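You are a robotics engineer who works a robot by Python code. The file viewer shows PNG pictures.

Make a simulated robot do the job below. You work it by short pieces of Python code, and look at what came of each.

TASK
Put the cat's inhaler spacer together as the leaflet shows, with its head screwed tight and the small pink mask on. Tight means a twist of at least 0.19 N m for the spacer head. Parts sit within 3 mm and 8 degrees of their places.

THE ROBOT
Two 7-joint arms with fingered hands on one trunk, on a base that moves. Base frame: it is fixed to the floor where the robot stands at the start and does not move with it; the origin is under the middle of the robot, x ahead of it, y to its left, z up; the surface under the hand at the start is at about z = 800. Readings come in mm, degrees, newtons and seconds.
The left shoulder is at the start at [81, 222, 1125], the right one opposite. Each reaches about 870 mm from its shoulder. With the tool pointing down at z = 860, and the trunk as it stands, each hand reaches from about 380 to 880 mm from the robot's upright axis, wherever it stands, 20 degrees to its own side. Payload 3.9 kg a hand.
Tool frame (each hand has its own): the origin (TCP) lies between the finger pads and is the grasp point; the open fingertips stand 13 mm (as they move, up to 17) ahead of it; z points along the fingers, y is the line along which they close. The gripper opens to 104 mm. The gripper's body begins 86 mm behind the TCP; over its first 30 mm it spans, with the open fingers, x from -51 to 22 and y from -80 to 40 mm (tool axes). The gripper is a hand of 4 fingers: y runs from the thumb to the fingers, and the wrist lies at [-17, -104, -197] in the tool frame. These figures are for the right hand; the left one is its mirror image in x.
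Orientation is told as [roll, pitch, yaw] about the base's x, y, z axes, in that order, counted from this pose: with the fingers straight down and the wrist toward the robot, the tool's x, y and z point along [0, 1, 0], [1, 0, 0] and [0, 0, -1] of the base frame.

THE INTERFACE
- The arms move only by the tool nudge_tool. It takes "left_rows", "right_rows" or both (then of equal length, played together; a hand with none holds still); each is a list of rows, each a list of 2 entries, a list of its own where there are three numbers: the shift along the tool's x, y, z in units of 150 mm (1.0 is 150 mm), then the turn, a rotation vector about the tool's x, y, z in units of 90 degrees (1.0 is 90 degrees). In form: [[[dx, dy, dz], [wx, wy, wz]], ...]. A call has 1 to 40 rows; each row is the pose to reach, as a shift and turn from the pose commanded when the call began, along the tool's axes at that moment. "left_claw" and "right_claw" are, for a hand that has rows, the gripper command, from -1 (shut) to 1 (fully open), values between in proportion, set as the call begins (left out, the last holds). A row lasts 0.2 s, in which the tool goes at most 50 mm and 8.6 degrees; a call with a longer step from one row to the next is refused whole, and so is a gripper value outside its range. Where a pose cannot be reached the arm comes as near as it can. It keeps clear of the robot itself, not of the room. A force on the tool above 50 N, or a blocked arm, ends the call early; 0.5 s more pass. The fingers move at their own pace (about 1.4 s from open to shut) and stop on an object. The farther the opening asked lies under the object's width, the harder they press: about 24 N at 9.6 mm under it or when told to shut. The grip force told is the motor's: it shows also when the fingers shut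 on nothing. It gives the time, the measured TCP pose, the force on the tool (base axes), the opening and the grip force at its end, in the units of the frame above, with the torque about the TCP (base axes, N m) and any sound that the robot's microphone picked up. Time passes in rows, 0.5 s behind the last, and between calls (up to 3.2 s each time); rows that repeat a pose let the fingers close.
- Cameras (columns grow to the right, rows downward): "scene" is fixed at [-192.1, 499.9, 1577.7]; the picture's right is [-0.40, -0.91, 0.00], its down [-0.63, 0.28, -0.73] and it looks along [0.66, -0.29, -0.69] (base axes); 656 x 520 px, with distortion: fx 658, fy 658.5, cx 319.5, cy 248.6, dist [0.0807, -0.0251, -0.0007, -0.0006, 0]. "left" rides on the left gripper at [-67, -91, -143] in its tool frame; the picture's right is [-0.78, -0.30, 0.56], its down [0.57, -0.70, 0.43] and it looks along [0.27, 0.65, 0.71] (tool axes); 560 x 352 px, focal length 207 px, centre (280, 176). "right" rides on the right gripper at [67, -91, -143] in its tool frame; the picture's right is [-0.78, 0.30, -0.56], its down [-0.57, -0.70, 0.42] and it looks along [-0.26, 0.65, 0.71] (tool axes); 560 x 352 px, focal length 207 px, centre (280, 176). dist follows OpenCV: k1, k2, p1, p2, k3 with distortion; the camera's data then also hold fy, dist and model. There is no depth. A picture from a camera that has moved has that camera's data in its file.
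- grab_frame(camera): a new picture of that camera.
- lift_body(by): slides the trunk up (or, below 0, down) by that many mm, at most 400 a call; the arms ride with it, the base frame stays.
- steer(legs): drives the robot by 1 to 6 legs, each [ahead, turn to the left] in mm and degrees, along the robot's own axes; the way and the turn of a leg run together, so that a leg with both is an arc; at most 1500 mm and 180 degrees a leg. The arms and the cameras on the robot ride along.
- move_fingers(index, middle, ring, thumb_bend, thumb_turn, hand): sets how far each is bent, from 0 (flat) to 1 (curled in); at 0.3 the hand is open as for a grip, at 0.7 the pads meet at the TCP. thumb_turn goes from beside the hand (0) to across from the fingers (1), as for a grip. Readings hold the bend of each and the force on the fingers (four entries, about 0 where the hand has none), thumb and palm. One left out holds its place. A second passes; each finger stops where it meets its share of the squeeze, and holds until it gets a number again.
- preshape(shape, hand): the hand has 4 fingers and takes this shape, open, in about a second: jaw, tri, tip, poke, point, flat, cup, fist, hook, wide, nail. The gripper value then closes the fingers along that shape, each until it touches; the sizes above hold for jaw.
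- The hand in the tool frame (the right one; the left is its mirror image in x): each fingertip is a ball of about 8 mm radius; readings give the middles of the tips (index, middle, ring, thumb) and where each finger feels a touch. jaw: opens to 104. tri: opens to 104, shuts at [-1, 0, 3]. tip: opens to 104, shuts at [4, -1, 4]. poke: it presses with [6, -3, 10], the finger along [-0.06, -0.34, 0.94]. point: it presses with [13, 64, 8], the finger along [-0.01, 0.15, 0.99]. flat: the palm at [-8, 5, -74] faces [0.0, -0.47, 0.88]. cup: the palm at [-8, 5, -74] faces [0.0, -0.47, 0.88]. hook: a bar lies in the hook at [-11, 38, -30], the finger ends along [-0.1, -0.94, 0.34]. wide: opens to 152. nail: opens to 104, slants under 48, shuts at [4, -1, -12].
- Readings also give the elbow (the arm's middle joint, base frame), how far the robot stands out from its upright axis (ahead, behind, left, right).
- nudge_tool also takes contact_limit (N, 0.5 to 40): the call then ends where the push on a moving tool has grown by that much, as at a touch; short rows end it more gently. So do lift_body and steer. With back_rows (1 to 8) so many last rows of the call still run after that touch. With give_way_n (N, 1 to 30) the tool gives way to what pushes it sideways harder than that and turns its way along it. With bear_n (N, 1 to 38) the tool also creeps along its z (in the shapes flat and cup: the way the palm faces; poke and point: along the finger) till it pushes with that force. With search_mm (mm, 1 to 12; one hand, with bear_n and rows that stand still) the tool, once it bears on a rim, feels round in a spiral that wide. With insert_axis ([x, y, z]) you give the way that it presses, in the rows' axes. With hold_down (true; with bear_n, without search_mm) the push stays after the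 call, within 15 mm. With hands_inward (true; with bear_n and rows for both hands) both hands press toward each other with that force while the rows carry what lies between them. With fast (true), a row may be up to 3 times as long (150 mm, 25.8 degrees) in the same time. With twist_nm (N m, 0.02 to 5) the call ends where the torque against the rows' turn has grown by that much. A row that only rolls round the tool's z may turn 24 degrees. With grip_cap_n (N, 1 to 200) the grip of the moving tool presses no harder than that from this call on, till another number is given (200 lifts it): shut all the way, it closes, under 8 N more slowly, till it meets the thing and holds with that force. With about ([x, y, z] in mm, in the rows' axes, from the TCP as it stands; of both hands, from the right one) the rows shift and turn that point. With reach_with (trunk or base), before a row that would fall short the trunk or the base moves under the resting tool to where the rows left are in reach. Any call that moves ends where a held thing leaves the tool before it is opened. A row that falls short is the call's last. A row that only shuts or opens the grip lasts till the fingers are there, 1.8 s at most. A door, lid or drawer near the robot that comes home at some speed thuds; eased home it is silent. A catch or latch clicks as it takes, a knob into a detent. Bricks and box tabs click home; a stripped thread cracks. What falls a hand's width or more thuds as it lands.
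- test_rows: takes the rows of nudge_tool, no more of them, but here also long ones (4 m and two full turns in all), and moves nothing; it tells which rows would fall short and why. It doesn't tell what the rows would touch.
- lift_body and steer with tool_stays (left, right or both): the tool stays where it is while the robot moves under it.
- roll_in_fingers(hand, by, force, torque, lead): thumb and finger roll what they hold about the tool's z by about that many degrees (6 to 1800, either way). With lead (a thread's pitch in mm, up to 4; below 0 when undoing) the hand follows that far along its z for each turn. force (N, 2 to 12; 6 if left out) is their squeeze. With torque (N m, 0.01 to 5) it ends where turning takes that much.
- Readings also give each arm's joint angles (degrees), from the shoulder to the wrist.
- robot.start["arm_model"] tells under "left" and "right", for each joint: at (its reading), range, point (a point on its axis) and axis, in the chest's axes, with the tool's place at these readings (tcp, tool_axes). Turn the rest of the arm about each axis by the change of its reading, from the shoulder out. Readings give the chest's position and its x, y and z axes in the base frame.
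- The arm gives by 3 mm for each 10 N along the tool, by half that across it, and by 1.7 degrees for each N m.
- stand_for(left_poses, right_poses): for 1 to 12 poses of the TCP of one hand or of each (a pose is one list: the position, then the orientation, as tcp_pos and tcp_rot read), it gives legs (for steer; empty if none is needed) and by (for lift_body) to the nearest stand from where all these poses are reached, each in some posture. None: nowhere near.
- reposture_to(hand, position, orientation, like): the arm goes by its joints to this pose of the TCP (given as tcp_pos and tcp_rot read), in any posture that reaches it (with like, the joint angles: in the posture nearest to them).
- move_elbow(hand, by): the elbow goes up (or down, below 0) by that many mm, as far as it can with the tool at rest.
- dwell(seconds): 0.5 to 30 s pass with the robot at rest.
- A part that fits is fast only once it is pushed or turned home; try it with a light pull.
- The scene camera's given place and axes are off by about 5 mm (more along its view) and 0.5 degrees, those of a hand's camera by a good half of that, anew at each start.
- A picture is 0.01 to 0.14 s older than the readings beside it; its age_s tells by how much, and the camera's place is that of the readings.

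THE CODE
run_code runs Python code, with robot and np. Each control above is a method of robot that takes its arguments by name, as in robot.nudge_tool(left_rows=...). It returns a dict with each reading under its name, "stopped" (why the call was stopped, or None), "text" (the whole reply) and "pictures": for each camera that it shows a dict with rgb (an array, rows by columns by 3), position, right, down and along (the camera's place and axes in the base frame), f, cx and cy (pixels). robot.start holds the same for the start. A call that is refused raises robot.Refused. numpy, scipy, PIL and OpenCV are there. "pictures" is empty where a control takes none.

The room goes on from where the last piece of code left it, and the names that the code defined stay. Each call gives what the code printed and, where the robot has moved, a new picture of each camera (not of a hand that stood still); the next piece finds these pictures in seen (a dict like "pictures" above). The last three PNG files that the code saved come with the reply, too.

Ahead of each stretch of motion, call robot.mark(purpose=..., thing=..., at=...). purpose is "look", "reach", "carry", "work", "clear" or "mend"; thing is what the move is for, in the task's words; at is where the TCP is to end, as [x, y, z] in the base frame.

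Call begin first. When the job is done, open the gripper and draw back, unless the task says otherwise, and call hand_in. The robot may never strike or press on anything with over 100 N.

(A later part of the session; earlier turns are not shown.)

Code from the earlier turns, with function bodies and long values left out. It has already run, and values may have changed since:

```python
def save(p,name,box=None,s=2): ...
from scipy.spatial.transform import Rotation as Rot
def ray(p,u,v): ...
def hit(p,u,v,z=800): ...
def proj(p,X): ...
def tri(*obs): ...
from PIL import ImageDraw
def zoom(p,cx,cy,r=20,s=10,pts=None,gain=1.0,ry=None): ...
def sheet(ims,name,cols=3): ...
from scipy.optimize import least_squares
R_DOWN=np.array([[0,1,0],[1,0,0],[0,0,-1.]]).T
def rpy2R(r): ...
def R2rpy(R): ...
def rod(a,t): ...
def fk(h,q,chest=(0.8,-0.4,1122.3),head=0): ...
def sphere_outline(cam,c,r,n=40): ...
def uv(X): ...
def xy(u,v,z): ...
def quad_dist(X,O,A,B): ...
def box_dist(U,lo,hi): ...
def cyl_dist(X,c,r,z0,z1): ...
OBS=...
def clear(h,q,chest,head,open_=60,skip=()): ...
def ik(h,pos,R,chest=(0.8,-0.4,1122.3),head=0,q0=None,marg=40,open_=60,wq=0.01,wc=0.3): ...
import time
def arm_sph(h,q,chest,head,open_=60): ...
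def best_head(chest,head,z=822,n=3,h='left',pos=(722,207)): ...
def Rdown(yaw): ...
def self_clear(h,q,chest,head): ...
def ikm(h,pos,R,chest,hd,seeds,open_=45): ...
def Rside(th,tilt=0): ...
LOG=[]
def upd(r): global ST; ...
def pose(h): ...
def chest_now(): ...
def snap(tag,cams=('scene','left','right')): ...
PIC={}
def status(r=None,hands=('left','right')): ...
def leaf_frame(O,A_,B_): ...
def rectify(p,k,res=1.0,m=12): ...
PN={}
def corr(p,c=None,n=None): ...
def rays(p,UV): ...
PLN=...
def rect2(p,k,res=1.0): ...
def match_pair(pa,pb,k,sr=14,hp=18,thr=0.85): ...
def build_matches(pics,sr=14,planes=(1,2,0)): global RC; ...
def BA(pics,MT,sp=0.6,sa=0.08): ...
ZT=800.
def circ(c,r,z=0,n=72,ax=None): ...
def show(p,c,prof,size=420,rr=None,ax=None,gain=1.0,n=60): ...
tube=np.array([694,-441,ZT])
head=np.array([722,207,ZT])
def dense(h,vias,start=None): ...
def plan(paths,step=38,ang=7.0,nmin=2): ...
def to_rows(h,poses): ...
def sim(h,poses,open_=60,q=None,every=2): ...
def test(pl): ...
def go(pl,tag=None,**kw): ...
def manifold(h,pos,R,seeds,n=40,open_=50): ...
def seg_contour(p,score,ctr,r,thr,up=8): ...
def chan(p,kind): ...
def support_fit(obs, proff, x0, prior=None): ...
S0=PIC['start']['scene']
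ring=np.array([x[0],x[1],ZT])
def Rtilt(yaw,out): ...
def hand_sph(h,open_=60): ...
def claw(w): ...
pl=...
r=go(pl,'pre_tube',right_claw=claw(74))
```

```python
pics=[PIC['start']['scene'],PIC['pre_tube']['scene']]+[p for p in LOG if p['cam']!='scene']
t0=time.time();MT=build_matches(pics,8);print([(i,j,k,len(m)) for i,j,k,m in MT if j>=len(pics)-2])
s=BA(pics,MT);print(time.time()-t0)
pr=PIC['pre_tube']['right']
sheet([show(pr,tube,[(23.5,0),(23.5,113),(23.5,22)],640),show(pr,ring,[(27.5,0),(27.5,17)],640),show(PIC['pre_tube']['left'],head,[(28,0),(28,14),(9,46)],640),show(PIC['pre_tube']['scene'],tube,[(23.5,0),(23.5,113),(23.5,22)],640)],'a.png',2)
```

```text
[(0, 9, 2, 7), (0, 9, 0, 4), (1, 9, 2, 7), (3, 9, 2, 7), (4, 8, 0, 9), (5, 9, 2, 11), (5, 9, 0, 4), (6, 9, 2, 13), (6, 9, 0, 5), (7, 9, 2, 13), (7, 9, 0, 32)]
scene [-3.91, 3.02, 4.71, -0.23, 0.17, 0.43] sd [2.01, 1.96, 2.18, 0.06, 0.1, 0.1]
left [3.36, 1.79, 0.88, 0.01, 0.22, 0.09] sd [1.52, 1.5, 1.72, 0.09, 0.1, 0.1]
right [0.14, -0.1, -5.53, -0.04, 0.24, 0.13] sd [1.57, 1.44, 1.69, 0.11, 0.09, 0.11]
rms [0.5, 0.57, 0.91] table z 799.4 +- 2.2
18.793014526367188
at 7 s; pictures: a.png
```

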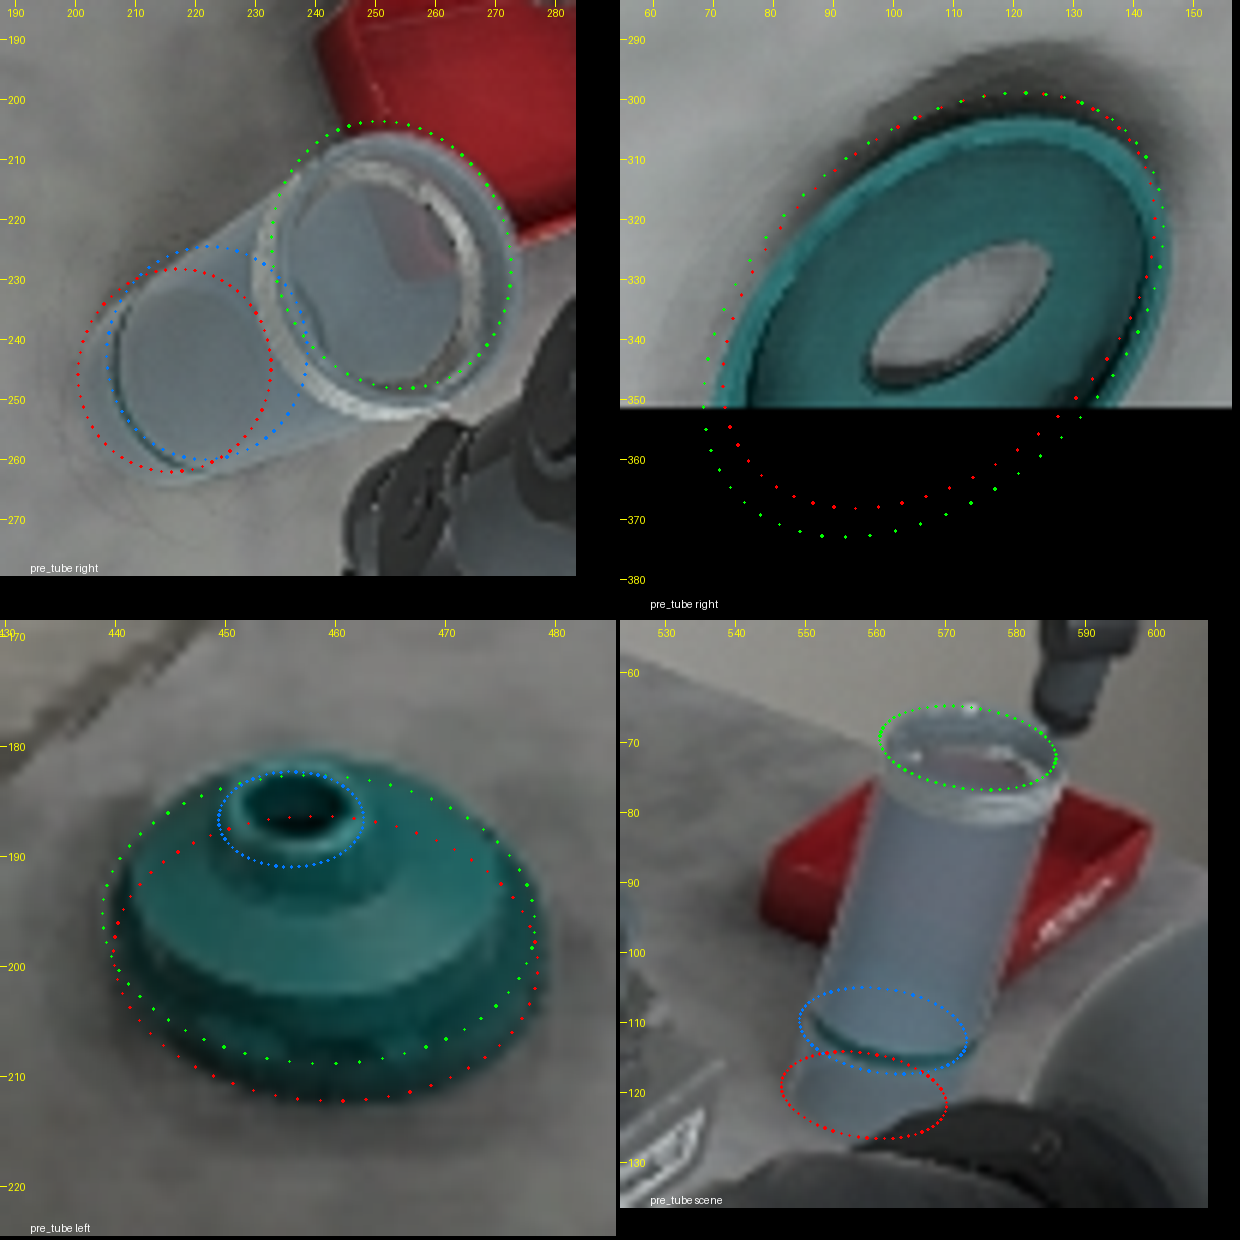

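```python
from scipy.ndimage import map_coordinates
def edge_fit(items,x0,prior,iters=4,sr=3.0,verbose=True):
    # items: (picture, f(x)->(centre,r,axis or None), image-direction range (a0,a1) in degrees, channel, polarity: +1 brighter outside, -1 darker outside, 0 any)
    x=np.array(x0,float);x0=x.copy();n=90
    Q=[corr(it[0]) for it in items]
    def curve(q,f,x):
        c,r,ax=f(x);return proj(q,circ(c,r,0,n,ax))
    for k in range(iters):
        T=[];w=max(1.2,sr*0.65**k)
        for q,(p,f,(a0,a1),ch,pol) in zip(Q,items):
            U=curve(q,f,x);t=np.roll(U,-1,0)-np.roll(U,1,0);N=np.stack([t[:,1],-t[:,0]],1);N/=np.linalg.norm(N,axis=1)[:,None]
            if ((U-U.mean(0))*N).sum()<0: N=-N
            an=np.degrees(np.arctan2(N[:,1],N[:,0]));H,W=p['rgb'].shape[:2]
            sel=np.where((((an-a0)%360)<=(a1-a0))&(U[:,0]>w+1)&(U[:,0]<W-w-2)&(U[:,1]>w+1)&(U[:,1]<H-w-2))[0]
            img=chan(p,ch) if isinstance(ch,str) else ch
            s=np.arange(-w-0.5,w+0.51,0.1);Pp=U[sel,None,:]+s[None,:,None]*N[sel,None,:]
            v=map_coordinates(img,[Pp[...,1],Pp[...,0]],order=3,mode='nearest')
            if pol in (2,-2): g=(v[:,5:-5]-0.5*(v[:,10:]+v[:,:-10]))*np.sign(pol)
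            else:
                g=v[:,10:]-v[:,:-10];g=np.abs(g) if pol==0 else g*pol
            j=g.argmax(1);ok=(j>0)&(j<g.shape[1]-1)&(g.max(1)>0.3*np.median(g.max(1)))
            T.append((sel[ok],(U[sel]+s[5:-5][j][:,None]*N[sel])[ok],N[sel][ok]))
        def res(x):
            return np.concatenate([((curve(q,it[1],x)[sel]-E)*N).sum(1)*0.6 for q,it,(sel,E,N) in zip(Q,items,T)]+[0.3*(x-x0)/np.array(prior)])
        s_=least_squares(res,x,loss='soft_l1',f_scale=0.25);x=s_.x
    ims=[];seenp=[]
    for it in items:
        if not any(it[0] is s for s in seenp): seenp.append(it[0])
    for p in seenp:
        G=[curve(q,it[1],x)[::2] for q,it in zip(Q,items) if it[0] is p];E=np.vstack([t[1] for t,it in zip(T,items) if it[0] is p])
        A_=np.vstack(G);ctr=(A_.min(0)+A_.max(0))/2;r=int((A_.max(0)-A_.min(0)).max()*0.6+4)
        im=zoom(p,ctr[0],ctr[1],r,max(1,int(620/2/r)),[E,np.vstack(G)]);ImageDraw.Draw(im).text((30,im.height-14),p['tag']+' '+p['cam'],fill=(255,255,255));ims.append(im)
    if verbose: print(np.round(x,2).tolist(),'rms px',[round(float(np.sqrt(np.mean(((curve(q,it[1],x)[sel]-E)*N).sum(1)**2))),2) if len(sel) else None for q,it,(sel,E,N) in zip(Q,items,T)])
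    return x,ims
rr=PIC['steer']['right']
top=lambda x:([x[0],x[1],ZT+x[3]],x[2],None);bot=lambda x:([x[0],x[1],ZT],x[2],None)
x,ims=edge_fit([(pr,top,(-130,60),'teal',-1),(rr,top,(0,360),'red',1) if False else (rr,top,(-150,30),'red',-1),(rr,bot,(60,130),'red',-1),(S0,top,(-160,0),'red',-1),(S0,bot,(40,170),'red',-1),(PIC['lift']['right'],top,(-80,60),'red',-1),(PIC['lift']['right'],bot,(120,220),'red',-1)],[605,-341,27.5,17],[10,10,5,5])
ring=np.array([x[0],x[1],ZT]);RING=x
ttop=lambda x:([x[0],x[1],ZT+x[3]],x[2],None);band=lambda x:([x[0],x[1],ZT+x[4]],x[2],None)
x,im2=edge_fit([(pr,ttop,(-90,-10),'teal',-1),(pr,band,(100,220),'white',-2),(rr,band,(70,180),'white',-2),(S0,band,(50,150),'white',-2),(S0,ttop,(-150,-30),'teal',-1),(PIC['steer']['left'],band,(40,140),'white',-2),(rr,ttop,(-120,0),'teal',-1)],[691.5,-443,23.3,113,24],[10,10,1,5,5])
tube=np.array([x[0],x[1],ZT]);TUBE=x
sheet(ims[:2]+im2,'a.png',3)
```

```text
[604.54, -341.21, 27.1, 17.19] rms px [0.21, 0.37, 0.15, 0.19, 0.18, 0.46, 0.2]
[690.97, -441.76, 24.04, 114.46, 28.13] rms px [0.2, 0.13, 0.11, 0.2, 0.19, 0.13, 0.22]
at 7 s; pictures: a.png
```

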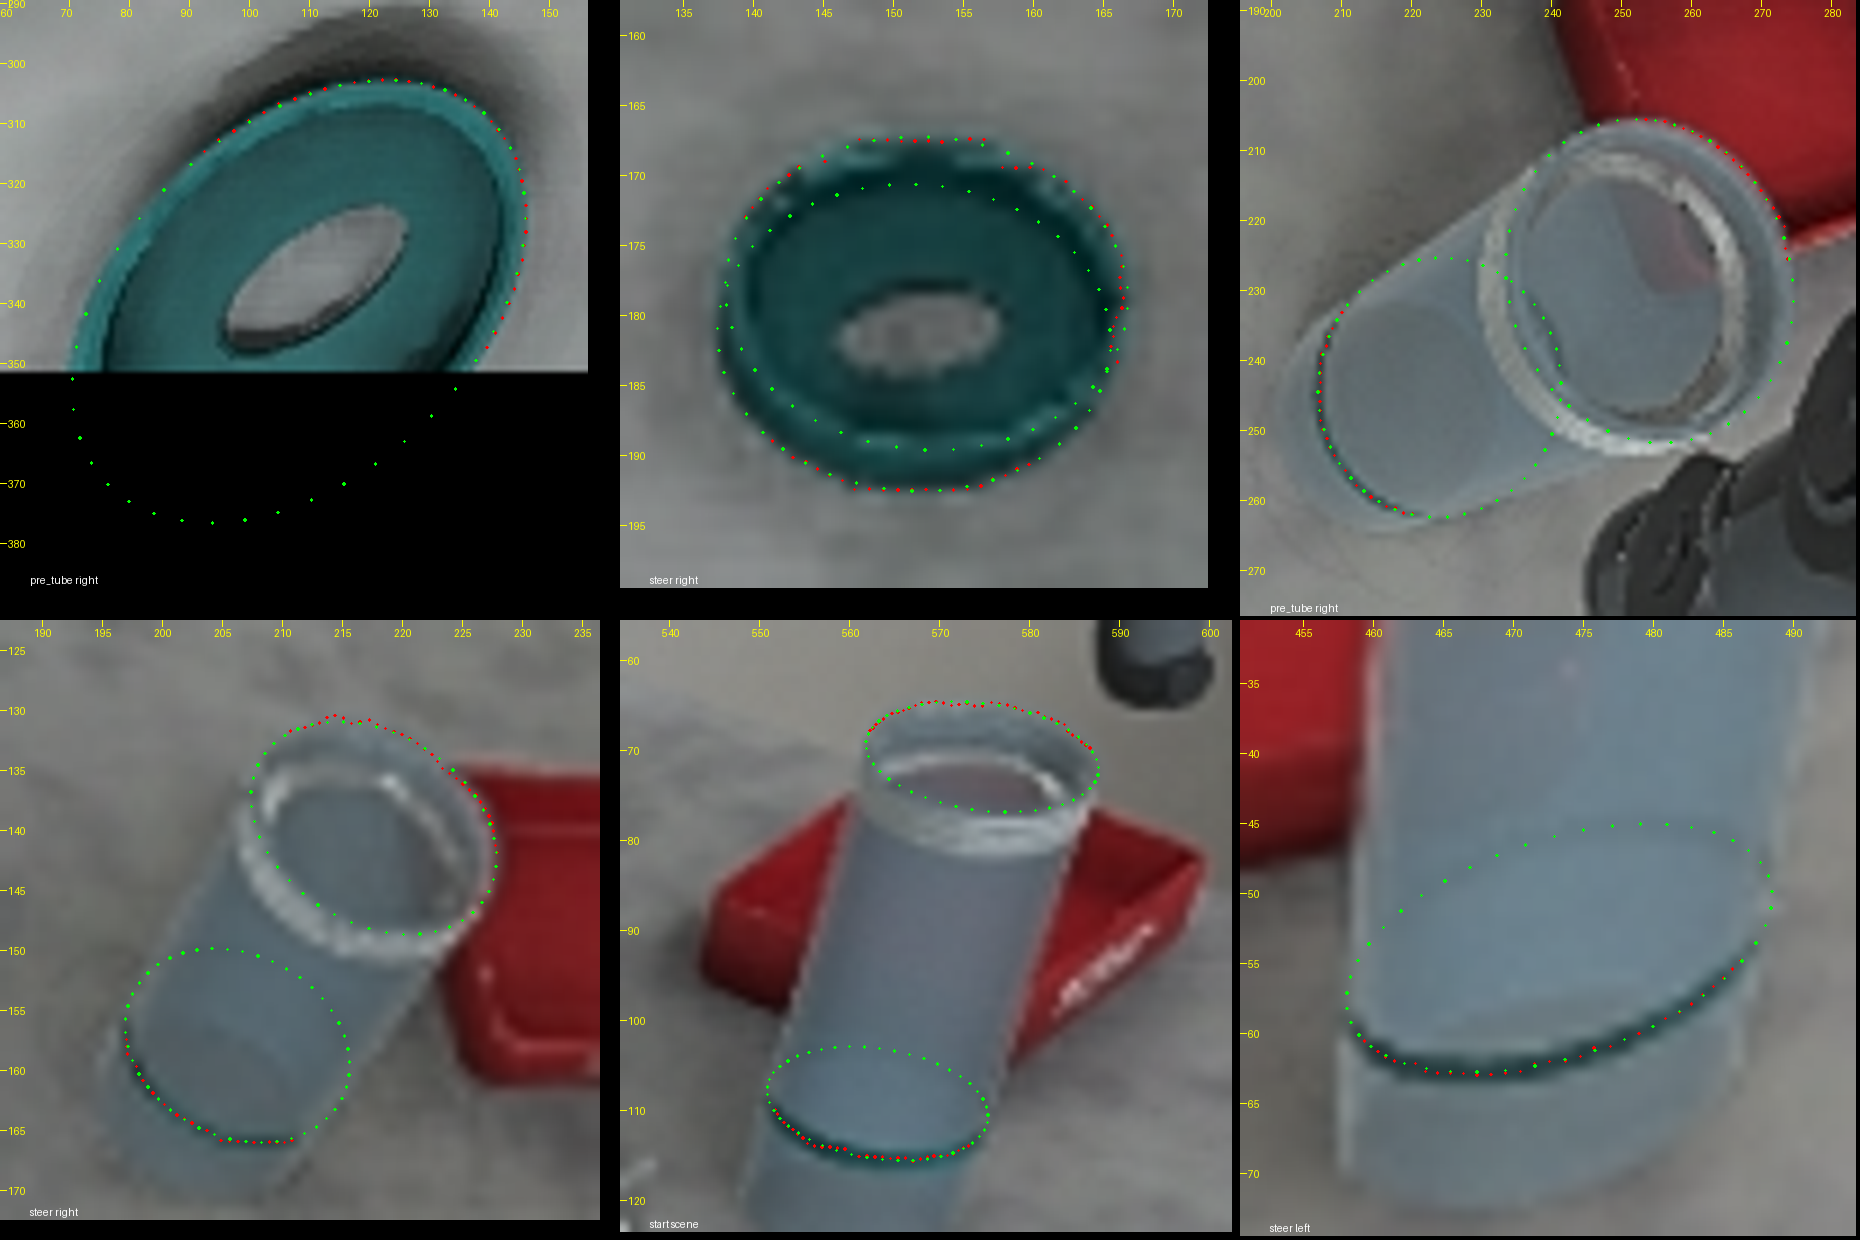

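```python
r=upd(robot.preshape(shape='tri',hand='left'))
pl=plan({'right':[([691,-441.8,935],Rdown(-26)),([691,-441.8,897],Rdown(-26))],
         'left':[([490,540,1110],Rtilt(18,8)),([365,570,960],Rtilt(15,1)),([342,556,875],Rdown(15))]})
ql=sim('left',pl['left'],35);test(pl)
```

```text
0 [ 576.9  387.7 1141.6] [  -9.   51.   50.  132.   43. -104.   29.] 0.0 elb [ 241.  407. 1030.] [85, 325, 127, 178, 423] 261
2 [ 554.6  446.6 1137.8] [ -11.   48.   59.  128.   45. -104.   20.] 0.0 elb [ 223.  407. 1023.] [83, 386, 126, 171, 434] 254
4 [ 520.   511.8 1124.6] [ -15.   45.   69.  123.   48. -102.   10.] 0.0 elb [ 201.  406. 1016.] [69, 454, 133, 164, 437] 244
6 [ 465.9  549.5 1093.2] [ -19.   39.   77.  123.   51. -103.    2.] 0.0 elb [168. 395. 999.] [25, 503, 168, 149, 439] 222
8 [ 414.8  563.1 1040. ] [ -22.   29.   81.  125.   52. -102.   -7.] 0.0 elb [130. 368. 976.] [37, 521, 208, 138, 440] 183
10 [373.3 569.6 977.8] [-25.  20.  81. 125.  52. -98. -16.] 0.0 elb [ 98. 333. 957.] [39, 524, 243, 143, 439] 138
12 [348.2 563.6 907.7] [-25.  10.  79. 124.  49. -92. -23.] 0.0 elb [ 76. 289. 940.] [44, 524, 268, 95, 435] 90
14 [342. 556. 875.] [-25.   5.  77. 124.  47. -88. -26.] 0.0 elb [ 71. 268. 934.] [37, 524, 276, 62, 432] 68
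every row is in reach
left fingertips at the last pose, as now bent (base frame): [[402.0, 560.0, 871.0], [397.0, 583.0, 870.0], [328.0, 584.0, 924.0], [284.0, 541.0, 873.0]]
right fingertips at the last pose, as now bent (base frame): [[737.0, -452.0, 892.0], [727.0, -472.0, 892.0], [672.0, -465.0, 950.0], [651.0, -421.0, 893.0]]
at 8 s; pictures: scene
```

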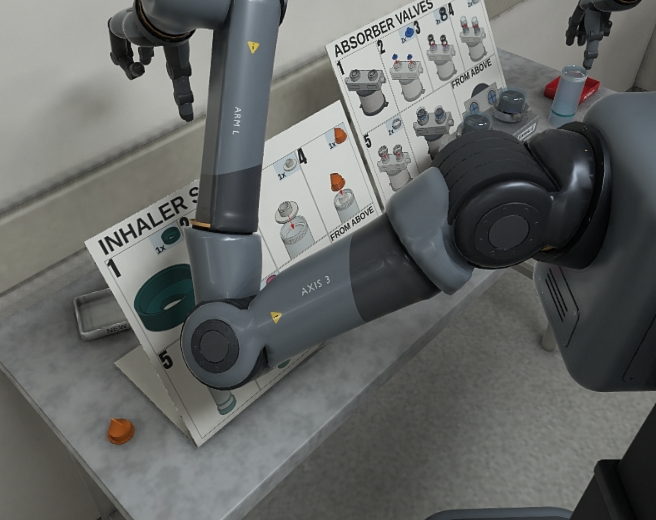

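```python
qS=corr(S0)
def on_plane(q,u,v,k):
    O,M,_=PLN[k];d=rays(q,[u,v])[0];return q['position']+d*((O-q['position'])@M[:,2])/(d@M[:,2])
c1=[on_plane(qS,*a,1) for a in [(198,446.6),(404.7,275.3),(83.5,241.8)]]+[on_plane(corr(PIC['start']['left']),391.8,72.7,1)]
c2=[on_plane(corr(PIC['start']['right']),*a,2) for a in [(51.7,153.3),(274.6,206.8),(342.8,98)]]
print(uv(np.array(c1)),uv(np.array(c2)))
OBS['leaf1']=lambda X:quad_dist(X,c1[0],c1[1],c1[2]);OBS['leaf2']=lambda X:quad_dist(X,c2[1],c2[0],c2[2])
cv_=seg_contour(S0,chan(S0,'orange'),(121,431),22,35)
x,e=support_fit([(S0,cv_,np.arange(-20,150,10.))],lambda x:[circ([x[0],x[1],ZT],x[2],0),circ([x[0],x[1],ZT],x[2],2)],[336,552,16.5]);print('valve',x,e)
valve=np.array([x[0],x[1],ZT])
pl=plan({'right':[([691,-441.8,935],Rdown(-26)),([691,-441.8,897],Rdown(-26))],
         'left':[([490,575,1125],Rtilt(18,8)),([368,592,975],Rtilt(14,1)),(valve+[0,3,70],Rdown(12))]})
ql=sim('left',pl['left'],35);test(pl)
robot.mark(purpose='reach',thing='spacer tube (right hand) and orange valve (left hand)',at=[691,-442,897])
r=go(pl,'at_tube',left_claw=claw(48))
```

```text
[[ 426.8  332.6  806. ]
 [ 426.4  -87.5  805.4]
 [ 577.2  332.3 1065.4]
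 [ 577.   -88.3 1065.1]] [[ 556.8 -192.8  805. ]
 [ 554.9 -612.4  805.4]
 [ 704.6 -612.9 1063.7]]
valve [339.6 551.6  17.1] 0.10125653381650287
0 [ 577.9  387.6 1141.7] [  -9.   51.   50.  132.   43. -104.   29.] 0.0 elb [ 242.  407. 1031.] [89, 325, 126, 179, 423] 261
2 [ 562.4  446.4 1140.6] [ -11.   50.   59.  127.   45. -103.   20.] 0.0 elb [ 228.  409. 1027.] [94, 384, 119, 175, 433] 257
4 [ 537.9  514.3 1136.8] [ -13.   49.   67.  120.   48. -102.   11.] 0.0 elb [ 214.  412. 1028.] [93, 451, 116, 176, 436] 255
6 [ 497.   571.8 1127. ] [ -16.   48.   76.  114.   50. -102.    2.] 0.0 elb [ 197.  416. 1028.] [76, 511, 132, 176, 440] 252
8 [ 441.   585.1 1085.7] [ -20.   40.   81.  117.   53. -104.   -5.] 0.0 elb [ 163.  399. 1004.] [47, 517, 177, 154, 441] 224
10 [ 397.2  590.3 1028.5] [ -22.   30.   84.  119.   54. -103.  -13.] 0.0 elb [130. 371. 978.] [63, 520, 214, 140, 441] 186
12 [363.9 591.4 964.6] [-24.  21.  83. 119.  53. -99. -21.] 0.0 elb [103. 338. 958.] [59, 522, 243, 140, 439] 144
14 [344.2 569.  899.2] [-24.  10.  81. 122.  50. -93. -28.] 0.0 elb [ 83. 289. 938.] [44, 521, 269, 86, 433] 92
16 [339.6 554.6 870. ] [-24.   5.  79. 123.  48. -90. -30.] 0.0 elb [ 77. 266. 931.] [31, 520, 279, 57, 429] 68
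every row is in reach
left fingertips at the last pose, as now bent (base frame): [[400.0, 556.0, 866.0], [396.0, 578.0, 865.0], [327.0, 583.0, 919.0], [281.0, 543.0, 868.0]]
right fingertips at the last pose, as now bent (base frame): [[737.0, -452.0, 892.0], [727.0, -472.0, 892.0], [672.0, -465.0, 950.0], [651.0, -421.0, 893.0]]
stopped: None t 11.9
  * left joints allow a turn about the tool's z of : [180.0, -250.0]
  * right joints allow a turn about the tool's z of : [40.0, -10.0]
right pos [692.8, -440.9, 895.4] rot [0.0, -0.2, -26.3] F [-0.4, -0.7, -0.1] T [-0.01, 0.0, 0.03] w 74.6 gf 0.0 tri
   q [69.4, 31.7, -54.5, 38.0, -124.9, 52.0, -153.3] elbow [249.9, -409.2, 1142.9] ff [0.1, 0.1, 0.0, 0.0, 0.0, 0.0] {'leaf1': 445, 'leaf2': 101, 'wall': 326, 'table': 83, 'abs': 86}
   tips [[10.8, 45.6, 4.3], [-10.4, 45.0, 3.6], [-30.2, -7.5, -53.7], [-0.2, -46.1, 3.2]]
left pos [341.0, 554.8, 868.2] rot [-0.2, 0.0, 11.7] F [0.3, -0.9, 0.2] T [0.02, 0.05, 0.03] w 48.1 gf 0.0 tri
   q [-27.6, 5.7, 76.3, 122.3, 51.1, -87.1, -28.6] elbow [64.5, 270.3, 940.2] ff [0.1, 0.0, 0.0, 0.0, 0.1, 0.0] {'leaf1': 31, 'leaf2': 527, 'wall': 279, 'table': 55, 'abs': 436}
   tips [[-9.5, 32.6, 4.1], [11.3, 32.5, 3.5], [29.8, -7.1, -53.6], [-0.3, -33.0, 1.8]]
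chest [  21.4   -4.3 1193.5] -21.9
at 12 s; pictures: scene, right, left
```

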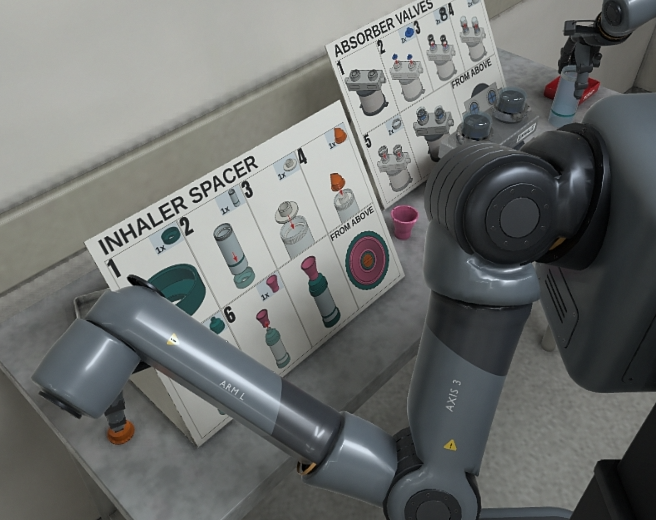

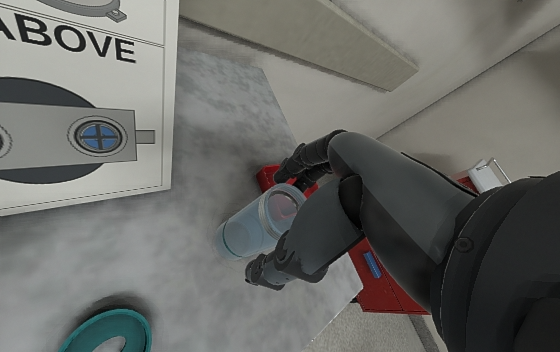

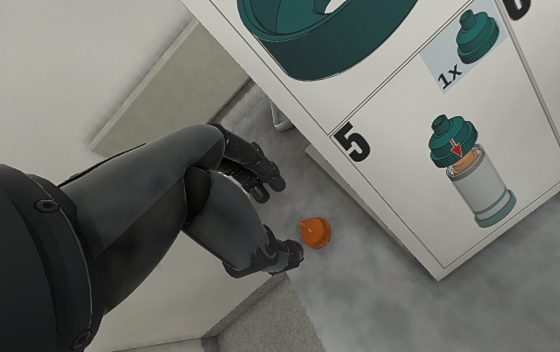

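```python
pics=[PIC['start']['scene'],PIC['at_tube']['scene']]+[p for p in LOG if p['cam']!='scene']
t0=time.time();MT=build_matches(pics,8);print([(i,j,k,len(m)) for i,j,k,m in MT if j>=len(pics)-2])
s=BA(pics,MT);print(time.time()-t0)
def in_tool(p,X):
    # place of X in the tool frame, as this picture's camera sees it (free of the pose reading's noise)
    q=corr(p);q0=corr(p,n=np.zeros(6));M=np.stack([q['right'],q['down'],q['along']],1);M0=np.stack([q0['right'],q0['down'],q0['along']],1)
    Xc=q0['position']+M0@(M.T@(np.array(X,float)-q['position']));return p['R'].T@(Xc-p['tcp'])
pa=PIC['at_tube']['right']
print(PN[('at_tube','right')],PN[('pre_tube','right')])
x,im2=edge_fit([(pa,ttop,(-170,-60),'teal',-1),(pa,band,(100,220),'white',-2),(pr,ttop,(-90,-10),'teal',-1),(pr,band,(100,220),'white',-2),(rr,band,(70,180),'white',-2),(S0,band,(50,150),'white',-2),(S0,ttop,(-150,-30),'teal',-1),(PIC['steer']['left'],band,(40,140),'white',-2),(rr,ttop,(-120,0),'teal',-1)],TUBE,[10,10,1,5,5])
TUBE=x;tube=np.array([x[0],x[1],ZT])
print('tube top in tool',in_tool(pa,tube+[0,0,x[3]]))
x,ims=edge_fit([(pa,top,(-150,0),'teal',-1),(pr,top,(-130,60),'teal',-1),(rr,top,(-150,-30),'red',-1),(rr,bot,(60,130),'red',-1),(S0,top,(-160,0),'red',-1),(S0,bot,(40,170),'red',-1),(PIC['lift']['right'],bot,(120,220),'red',-1)],RING,[10,10,5,5])
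ring=np.array([x[0],x[1],ZT]);RING=x
sheet([im2[0],ims[0],show(PIC['at_tube']['left'],valve,[(16.8,0),(13.2,12)],620)],'a.png',3)
```

```text
[(3, 11, 2, 5), (5, 11, 2, 7), (6, 11, 2, 7), (7, 11, 2, 7), (7, 11, 0, 27), (9, 11, 2, 6), (9, 11, 0, 38)]
scene [-3.28, 3.12, 4.54, -0.2, 0.12, 0.43] sd [1.94, 1.95, 2.09, 0.06, 0.09, 0.09]
left [3.15, 1.7, 0.62, 0.03, 0.17, 0.07] sd [1.49, 1.49, 1.68, 0.09, 0.1, 0.1]
right [0.04, -0.29, -5.58, 0.02, 0.26, 0.13] sd [1.54, 1.4, 1.65, 0.09, 0.08, 0.11]
rms [0.36, 0.21, 0.27] table z 799.7 +- 2.2
17.439976930618286
[ 0.   0.5  0.2  0.   0.  -0. ] [-0.3 -0.8 -0.6 -0.  -0.1  0. ]
[691.61, -441.42, 24.15, 114.61, 28.66] rms px [0.51, 0.16, 0.2, 0.15, 0.1, 0.2, 0.19, 0.12, 0.23]
tube top in tool [ -0.6  -0.6 -19.6]
[605.19, -340.9, 27.11, 17.68] rms px [0.17, 0.22, 0.34, 0.14, 0.18, 0.25, 0.23]
at 12 s; pictures: a.png
```

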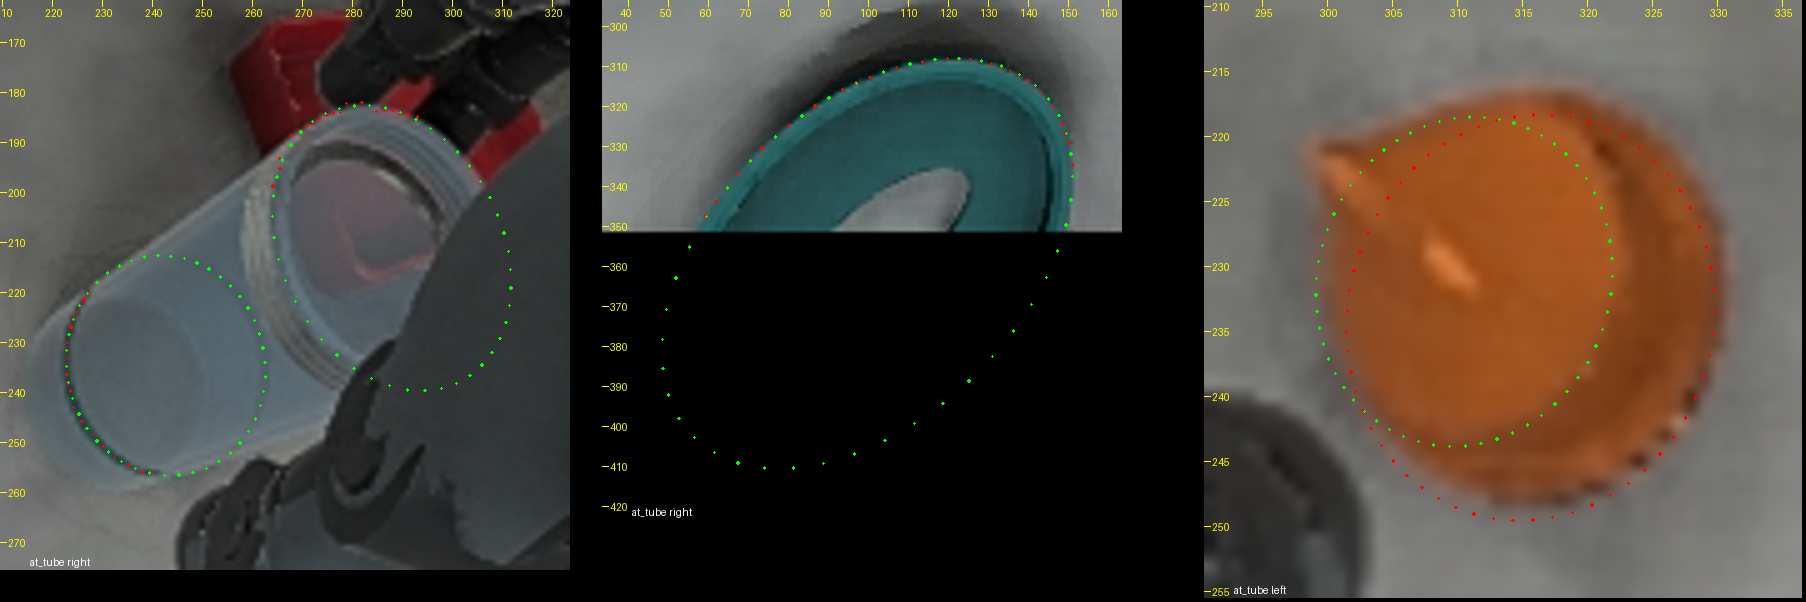

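```python
pl_=PIC['at_tube']['left']
vb=lambda x:([x[0],x[1],ZT+0.7],x[2],None);vc=lambda x:([x[0],x[1],ZT+x[4]],x[3],None)
x,ims=edge_fit([(pl_,vb,(-80,110),'orange',-1),(pl_,vc,(-50,60),'white',-1),(S0,vb,(-20,140),'orange',-1),(S0,vc,(10,120),'white',-1)],[340.5,550.5,16.8,13.2,12],[5,5,1,0.5,3])
VALVE=x;valve=np.array([x[0],x[1],ZT]);print(in_tool(pl_,valve),PN[('at_tube','left')])
q=corr(pl_);print('ridge ends',tri((q,300,222),(corr(S0),111.5,418.3)),tri((q,310.5,231.5),(corr(S0),122,424)))
sheet(ims+[zoom(pl_,300,215,70,4)],'a.png',3)
```

```text
[341.06, 551.45, 17.57, 14.3, 12.08] rms px [0.43, 0.31, 0.39, 0.23]
[-3.1 -0.6 68.2] [ 0.  0. -0.  0. -0. -0.]
ridge ends (array([348.6, 556.5, 822.7]), [0.6, 0.6]) (array([334.1, 546.3, 824.5]), [0.0, 0.0])
at 12 s; pictures: a.png
```

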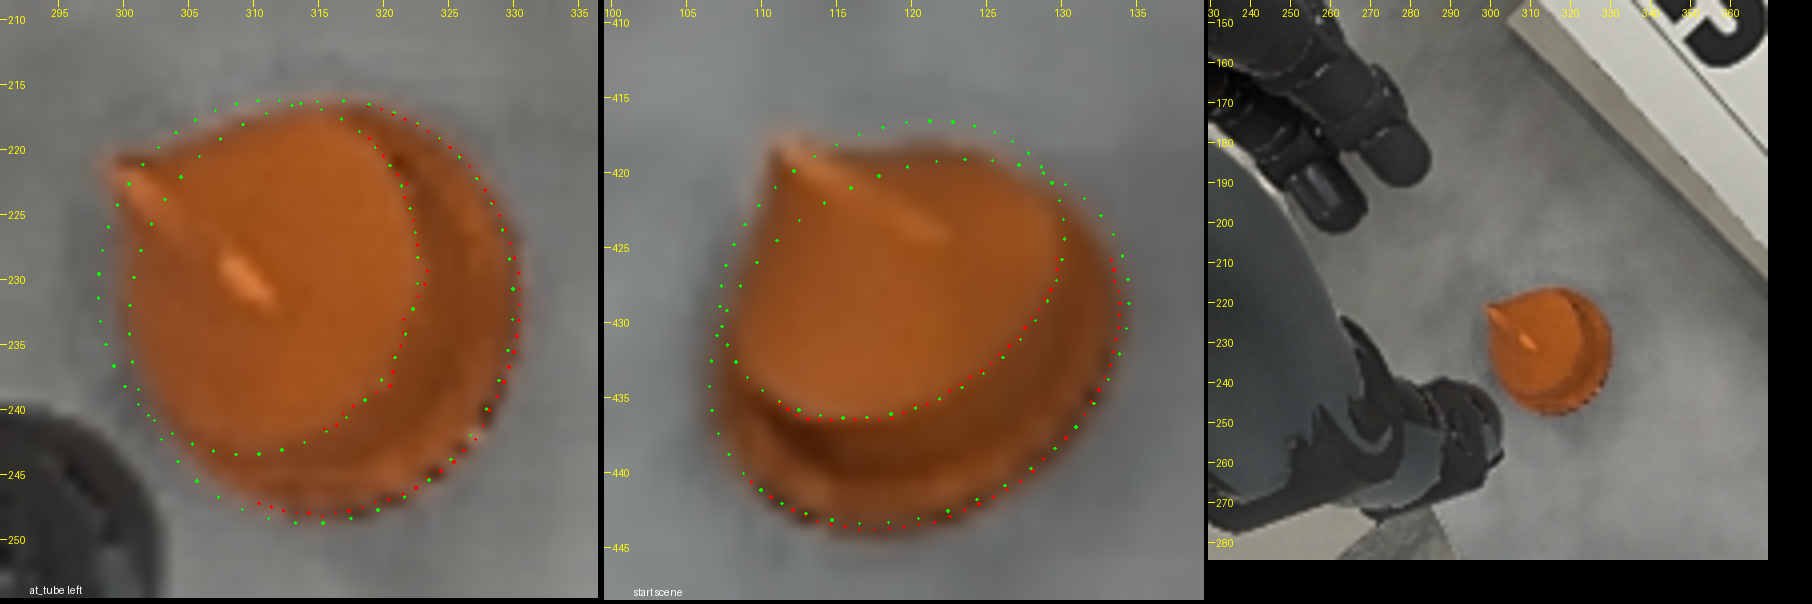

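```python
q=corr(pr);c=seg_contour(pr,np.where((np.abs(np.arange(560)[None,:]-111)<18)&(np.abs(np.arange(352)[:,None]-336)<15),-chan(pr,'teal'),-99),(111,336),22,-22)
d=rays(q,c);Xo=q['position']+d*((ZT+4-q['position'][2])/d[:,2])[:,None];ev,evec=np.linalg.eigh(np.cov(Xo[:,:2].T));print('oval',Xo.mean(0),np.sqrt(2*ev),np.degrees(np.arctan2(evec[1,1],evec[0,1])))
Rv=Rdown(27);gv=valve-Rv@np.array([0.5,0,0])
pl=plan({'left':[(gv+[0,0,45],Rv),(gv+[0,0,22],Rv)]},step=12,ang=4)
pl['right']=[pose('right')]*len(pl['left']);print(len(pl['left']))
ql=sim('left',pl['left'],33)
robot.mark(purpose='reach',thing='spacer tube (right hand) and orange valve (left hand)',at=[692,-441,896])
r=go(pl,'grip_tube',right_claw=-1)
```

```text
oval [ 604.6 -340.6  804. ] [ 7.8 10.6] 120.10458234252525
9
0 [341.  554.5 868.1] [-27.   5.  76. 123.  50. -87. -28.] 0.0 elb [ 61. 271. 938.] [31, 526, 278, 55, 435] 68
2 [341.2 552.6 864.5] [-26.   3.  75. 124.  45. -85. -23.] 0.0 elb [ 64. 258. 933.] [28, 524, 277, 51, 432] 57
4 [341.3 551.2 852.7] [-24.   0.  74. 125.  38. -83. -18.] 0.0 elb [ 69. 241. 926.] [25, 517, 277, 40, 427] 43
6 [341.3 551.  831.6] [-23.  -2.  73. 124.  35. -79. -19.] 0.0 elb [ 71. 230. 924.] [25, 510, 277, 19, 424] 34
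8 [341.3 551.  822. ] [-23.  -2.  73. 122.  35. -78. -19.] 0.0 elb [ 71. 227. 923.] [26, 508, 277, 9, 423] 31
stopped: None t 14.2
  * right_touch : [[8.0, 21.2, 4.7], [-10.1, 20.8, 4.4], None, [-1.5, -25.0, 3.2]]
  * left joints allow a turn about the tool's z of : [200.0, -230.0]
  * right joints allow a turn about the tool's z of : [40.0, -10.0]
left pos [340.9, 551.5, 821.6] rot [0.0, 0.1, 27.1] F [-0.6, 0.1, 0.1] T [-0.02, -0.01, -0.01] w 48.1 gf 0.0 tri
   q [-28.1, -1.5, 68.8, 122.6, 36.9, -75.0, -15.8] elbow [50.1, 234.3, 933.5] ff [0.1, 0.0, 0.0, 0.0, 0.1, 0.0] {'leaf1': 26, 'leaf2': 509, 'wall': 277, 'table': 9, 'abs': 432}
   tips [[-9.5, 32.6, 4.1], [11.3, 32.5, 3.5], [29.8, -7.1, -53.6], [-0.3, -33.0, 1.8]]
right pos [692.8, -441.0, 895.0] rot [0.0, -0.2, -26.3] F [-0.1, 0.6, -0.1] T [0.02, -0.01, 0.0] w 36.4 gf 23.6 tri
   q [69.3, 31.6, -54.5, 37.9, -124.9, 51.9, -153.3] elbow [249.9, -409.2, 1142.9] ff [10.6, 11.2, 0.0, 0.1, 21.0, 0.0] {'leaf1': 445, 'leaf2': 99, 'wall': 328, 'table': 82, 'abs': 85}
   tips [[8.9, 25.7, 4.9], [-11.0, 26.0, 4.3], [-30.2, -7.1, -60.4], [0.7, -29.7, 2.5]]
chest [  22.    -4.3 1194.4] -21.9
at 14 s; pictures: scene, right, left
```

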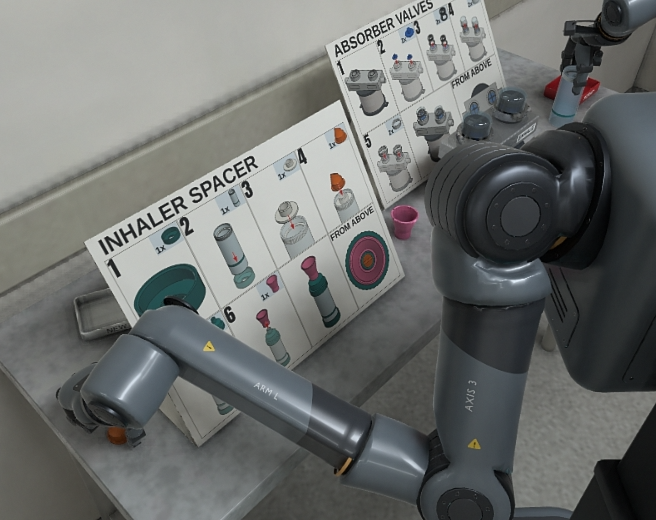

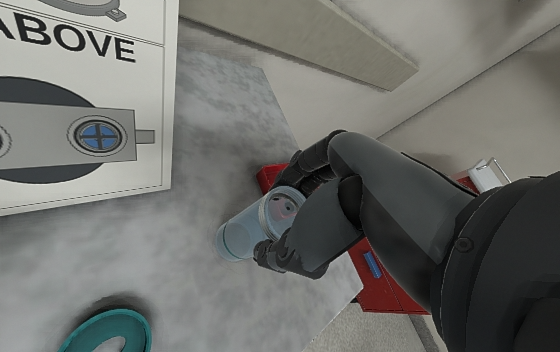

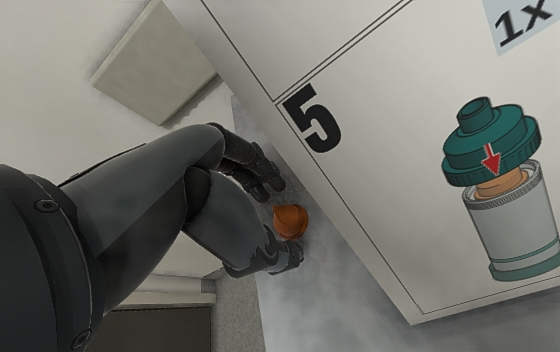

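```python
pR,RR=pose('right')
Rr=Rdown(-14);hov=np.array([ring[0],ring[1],pR[2]+17.5+8])-Rr@np.array([-1,-1.2,0])
pl=plan({'right':[(pR+[-3,3,28],Rdown(-25)),((pR+hov)/2+[0,0,30],Rdown(-19)),(hov+[0,0,10],Rr),(hov,Rr)]},step=25,ang=5)
print(len(pl['right']));sim('right',pl['right'],30)
robot.mark(purpose='carry',thing='spacer tube',at=[605,-341,899])
r=go(pl,'hov_ring')
ph=PIC['hov_ring']['right'];zoom(ph,250,232,60,10).save('a.png')
```

```text
10
0 [ 692.7 -440.9  900. ] [  70.   32.  -54.   38. -125.   52. -153.] 0.0 elb [ 251. -409. 1142.] [445, 100, 326, 87, 86] 220
2 [ 682.5 -429.6  929.8] [  70.   36.  -54.   47. -124.   57. -153.] 0.0 elb [ 239. -427. 1151.] [436, 107, 330, 117, 90] 228
4 [ 654.8 -396.7  937.5] [  67.   42.  -55.   62. -124.   60. -148.] 0.0 elb [ 216. -450. 1149.] [404, 110, 342, 124, 69] 237
6 [ 626.4 -363.4  936.6] [  65.   46.  -56.   73. -124.   61. -144.] 0.0 elb [ 198. -465. 1147.] [372, 121, 355, 124, 54] 243
8 [ 606.6 -340.2  925.5] [  63.   48.  -56.   80. -126.   61. -141.] 0.0 elb [ 188. -471. 1141.] [349, 124, 364, 112, 46] 245
9 [ 606.6 -340.2  920.5] [  62.   48.  -57.   80. -126.   61. -141.] 0.0 elb [ 188. -470. 1139.] [348, 122, 364, 108, 42] 244
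stopped: None t 16.6
  * right_touch : [[7.9, 21.2, 4.1], [-10.3, 20.5, 4.0], None, [-1.4, -24.2, 2.9]]
  * right joints allow a turn about the tool's z of : [110.0, -20.0]
right pos [606.4, -342.5, 921.4] rot [-0.1, 0.2, -14.0] F [0.7, 0.1, -0.7] T [-0.02, 0.01, 0.02] w 36.5 gf 23.3 tri
   q [60.9, 47.1, -54.7, 80.3, -127.3, 61.9, -141.9] elbow [187.9, -467.4, 1134.3] ff [10.5, 11.2, 0.0, 0.0, 21.0, 0.0] {'leaf1': 349, 'leaf2': 126, 'wall': 365, 'table': 108, 'abs': 43}
   tips [[8.9, 25.7, 4.9], [-11.0, 26.0, 4.3], [-29.3, -5.0, -64.5], [0.7, -29.7, 2.5]]
chest [  22.3   -4.2 1196. ] -21.9
at 17 s; pictures: scene, right, a.png
```

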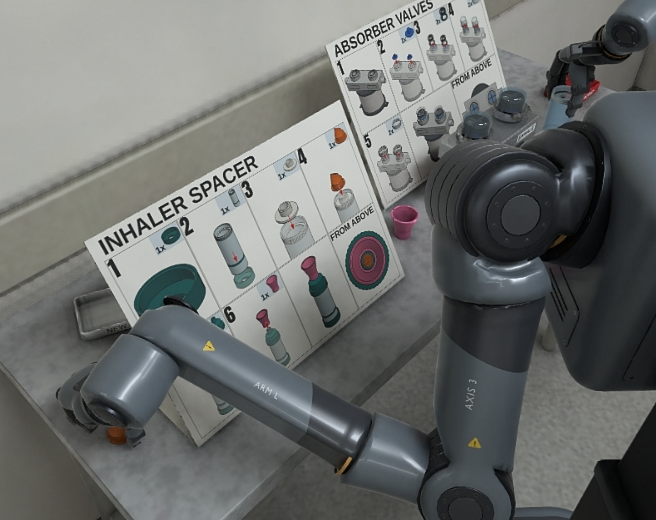

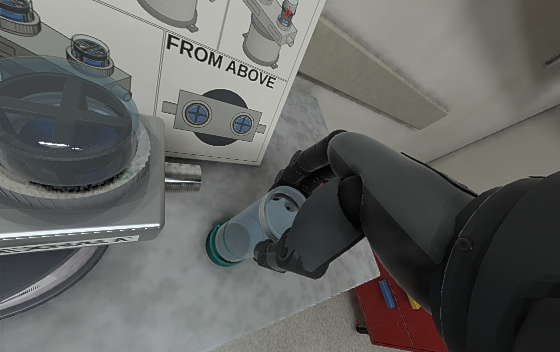

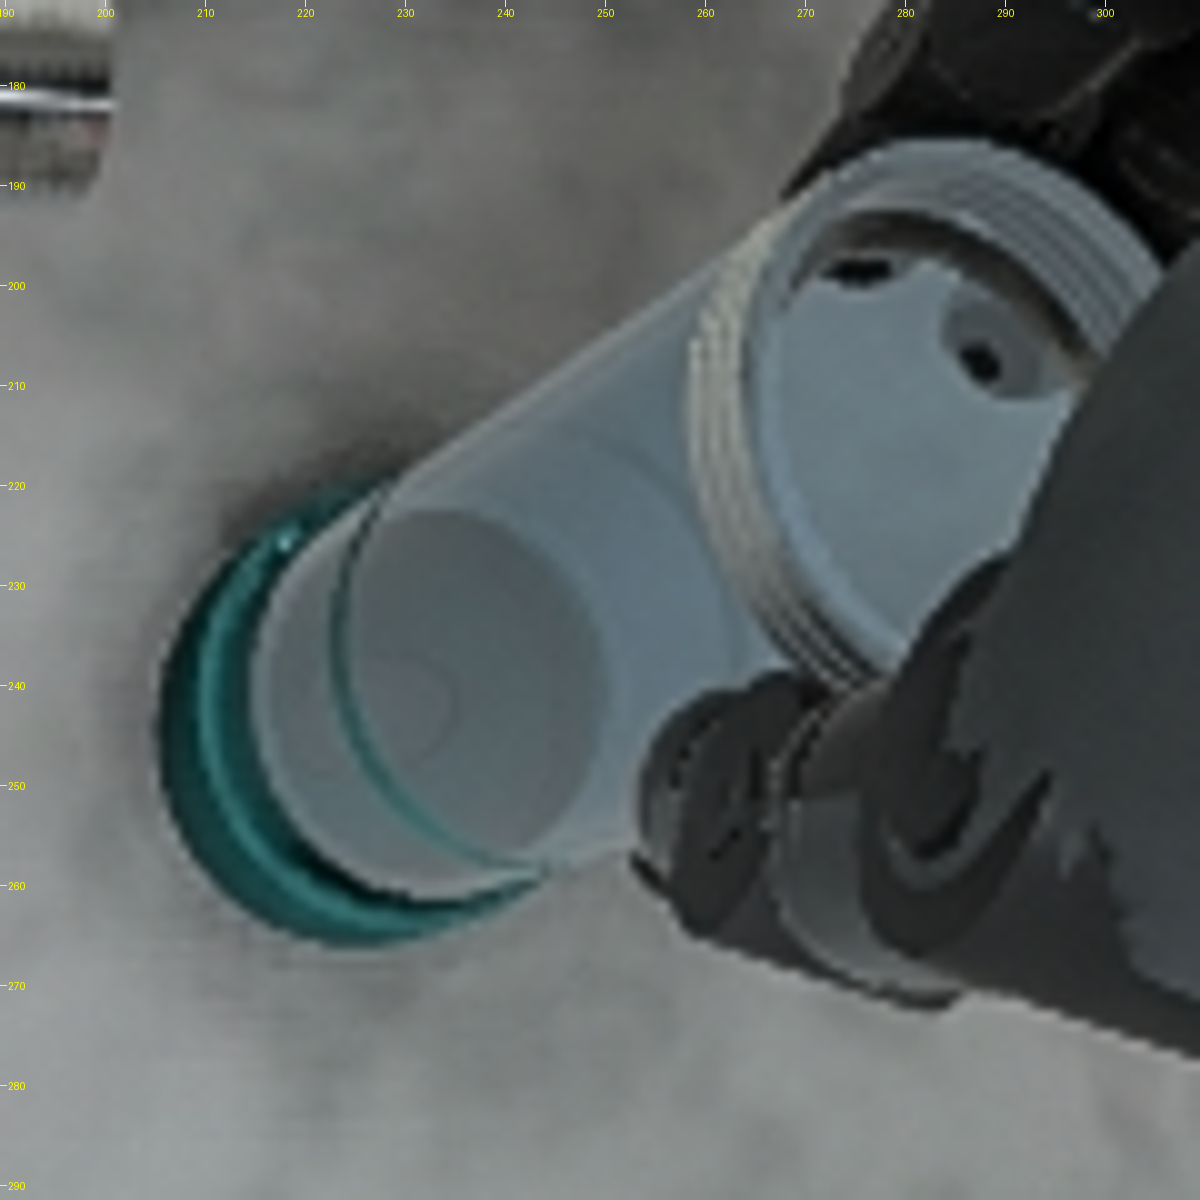

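```python
zb=ZT+ph['tcp'][2]-895.3
ax_=lambda x:np.array([x[2],x[3],100.])/np.linalg.norm([x[2],x[3],100.])
tb=lambda x:(np.array([x[0],x[1],zb]),x[6],ax_(x))
tband=lambda x:(np.array([x[0],x[1],zb])+ax_(x)*28.4,24.1,ax_(x))
ttp=lambda x:(np.array([x[0],x[1],zb])+ax_(x)*114.6,x[7],ax_(x))
rb=lambda x:([x[4],x[5],ZT],27.1,None);rt=lambda x:([x[4],x[5],ZT+17.4],25.8,None)
x,ims=edge_fit([(ph,tb,(75,225),'white',-1),(ph,tband,(100,210),'red',2),(ph,ttp,(-130,-50),'white',-1),(ph,rb,(80,215),'white',1),(ph,rt,(110,200),'white',2)],[605,-342,0,0,605,-341,24,23.8],[5,5,3,3,5,5,0.5,0.5])
ims[0].save('a.png');print('ring - tube bottom',x[4:6]-x[0:2],'tilt deg',np.degrees(x[2:4]/100),'top in tool',in_tool(ph,ttp(x)[0]),'bottom',in_tool(ph,tb(x)[0]))
XH=x
```

```text
[604.03, -340.52, -0.9, -0.1, 604.92, -340.44, 23.75, 24.23] rms px [0.18, 0.16, 0.16, 0.3, 0.44]
ring - tube bottom [0.9 0.1] tilt deg [-0.5 -0.1] top in tool [  1.   -3.8 -19.3] bottom [ 1.5 -2.4 95.3]
at 17 s; pictures: a.png
```

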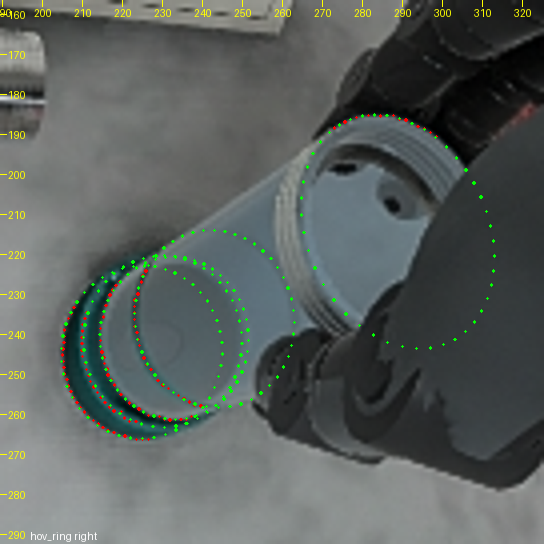

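```python
pR,RR=pose('right')
d=np.array([0.9,0.1,0])
pl={'right':[(pR+d+[0,0,-k],RR) for k in (2,5,8,10,12,14,16,18,20,22,23)]}
robot.mark(purpose='work',thing='spacer tube into the base ring',at=[607,-342,899])
r=go(pl,'in_ring1',contact_limit=5)
zoom(PIC['in_ring1']['right'],250,232,60,8).save('a.png')
```

```text
stopped: None t 19.1
  * right_touch : [[7.9, 20.3, 4.7], [-9.9, 20.7, 4.0], None, [-0.5, -23.8, 2.8]]
  * right joints allow a turn about the tool's z of : [100.0, -20.0]
  * heard : snap
right pos [606.2, -341.3, 899.6] rot [0.0, -0.1, -14.0] F [0.3, -0.6, 3.6] T [0.05, 0.02, -0.02] w 36.0 gf 23.6 tri
   q [59.7, 46.0, -55.8, 78.8, -128.6, 59.5, -141.6] elbow [185.2, -468.5, 1129.0] ff [11.8, 12.6, 0.1, 0.0, 22.9, 0.0] {'leaf1': 344, 'leaf2': 115, 'wall': 365, 'table': 87, 'abs': 25}
   tips [[8.9, 25.7, 4.9], [-11.0, 26.0, 4.3], [-30.1, -2.7, -62.9], [0.7, -29.7, 2.5]]
chest [  20.7   -3.1 1196.9] -21.9
at 19 s; pictures: scene, right, a.png
```

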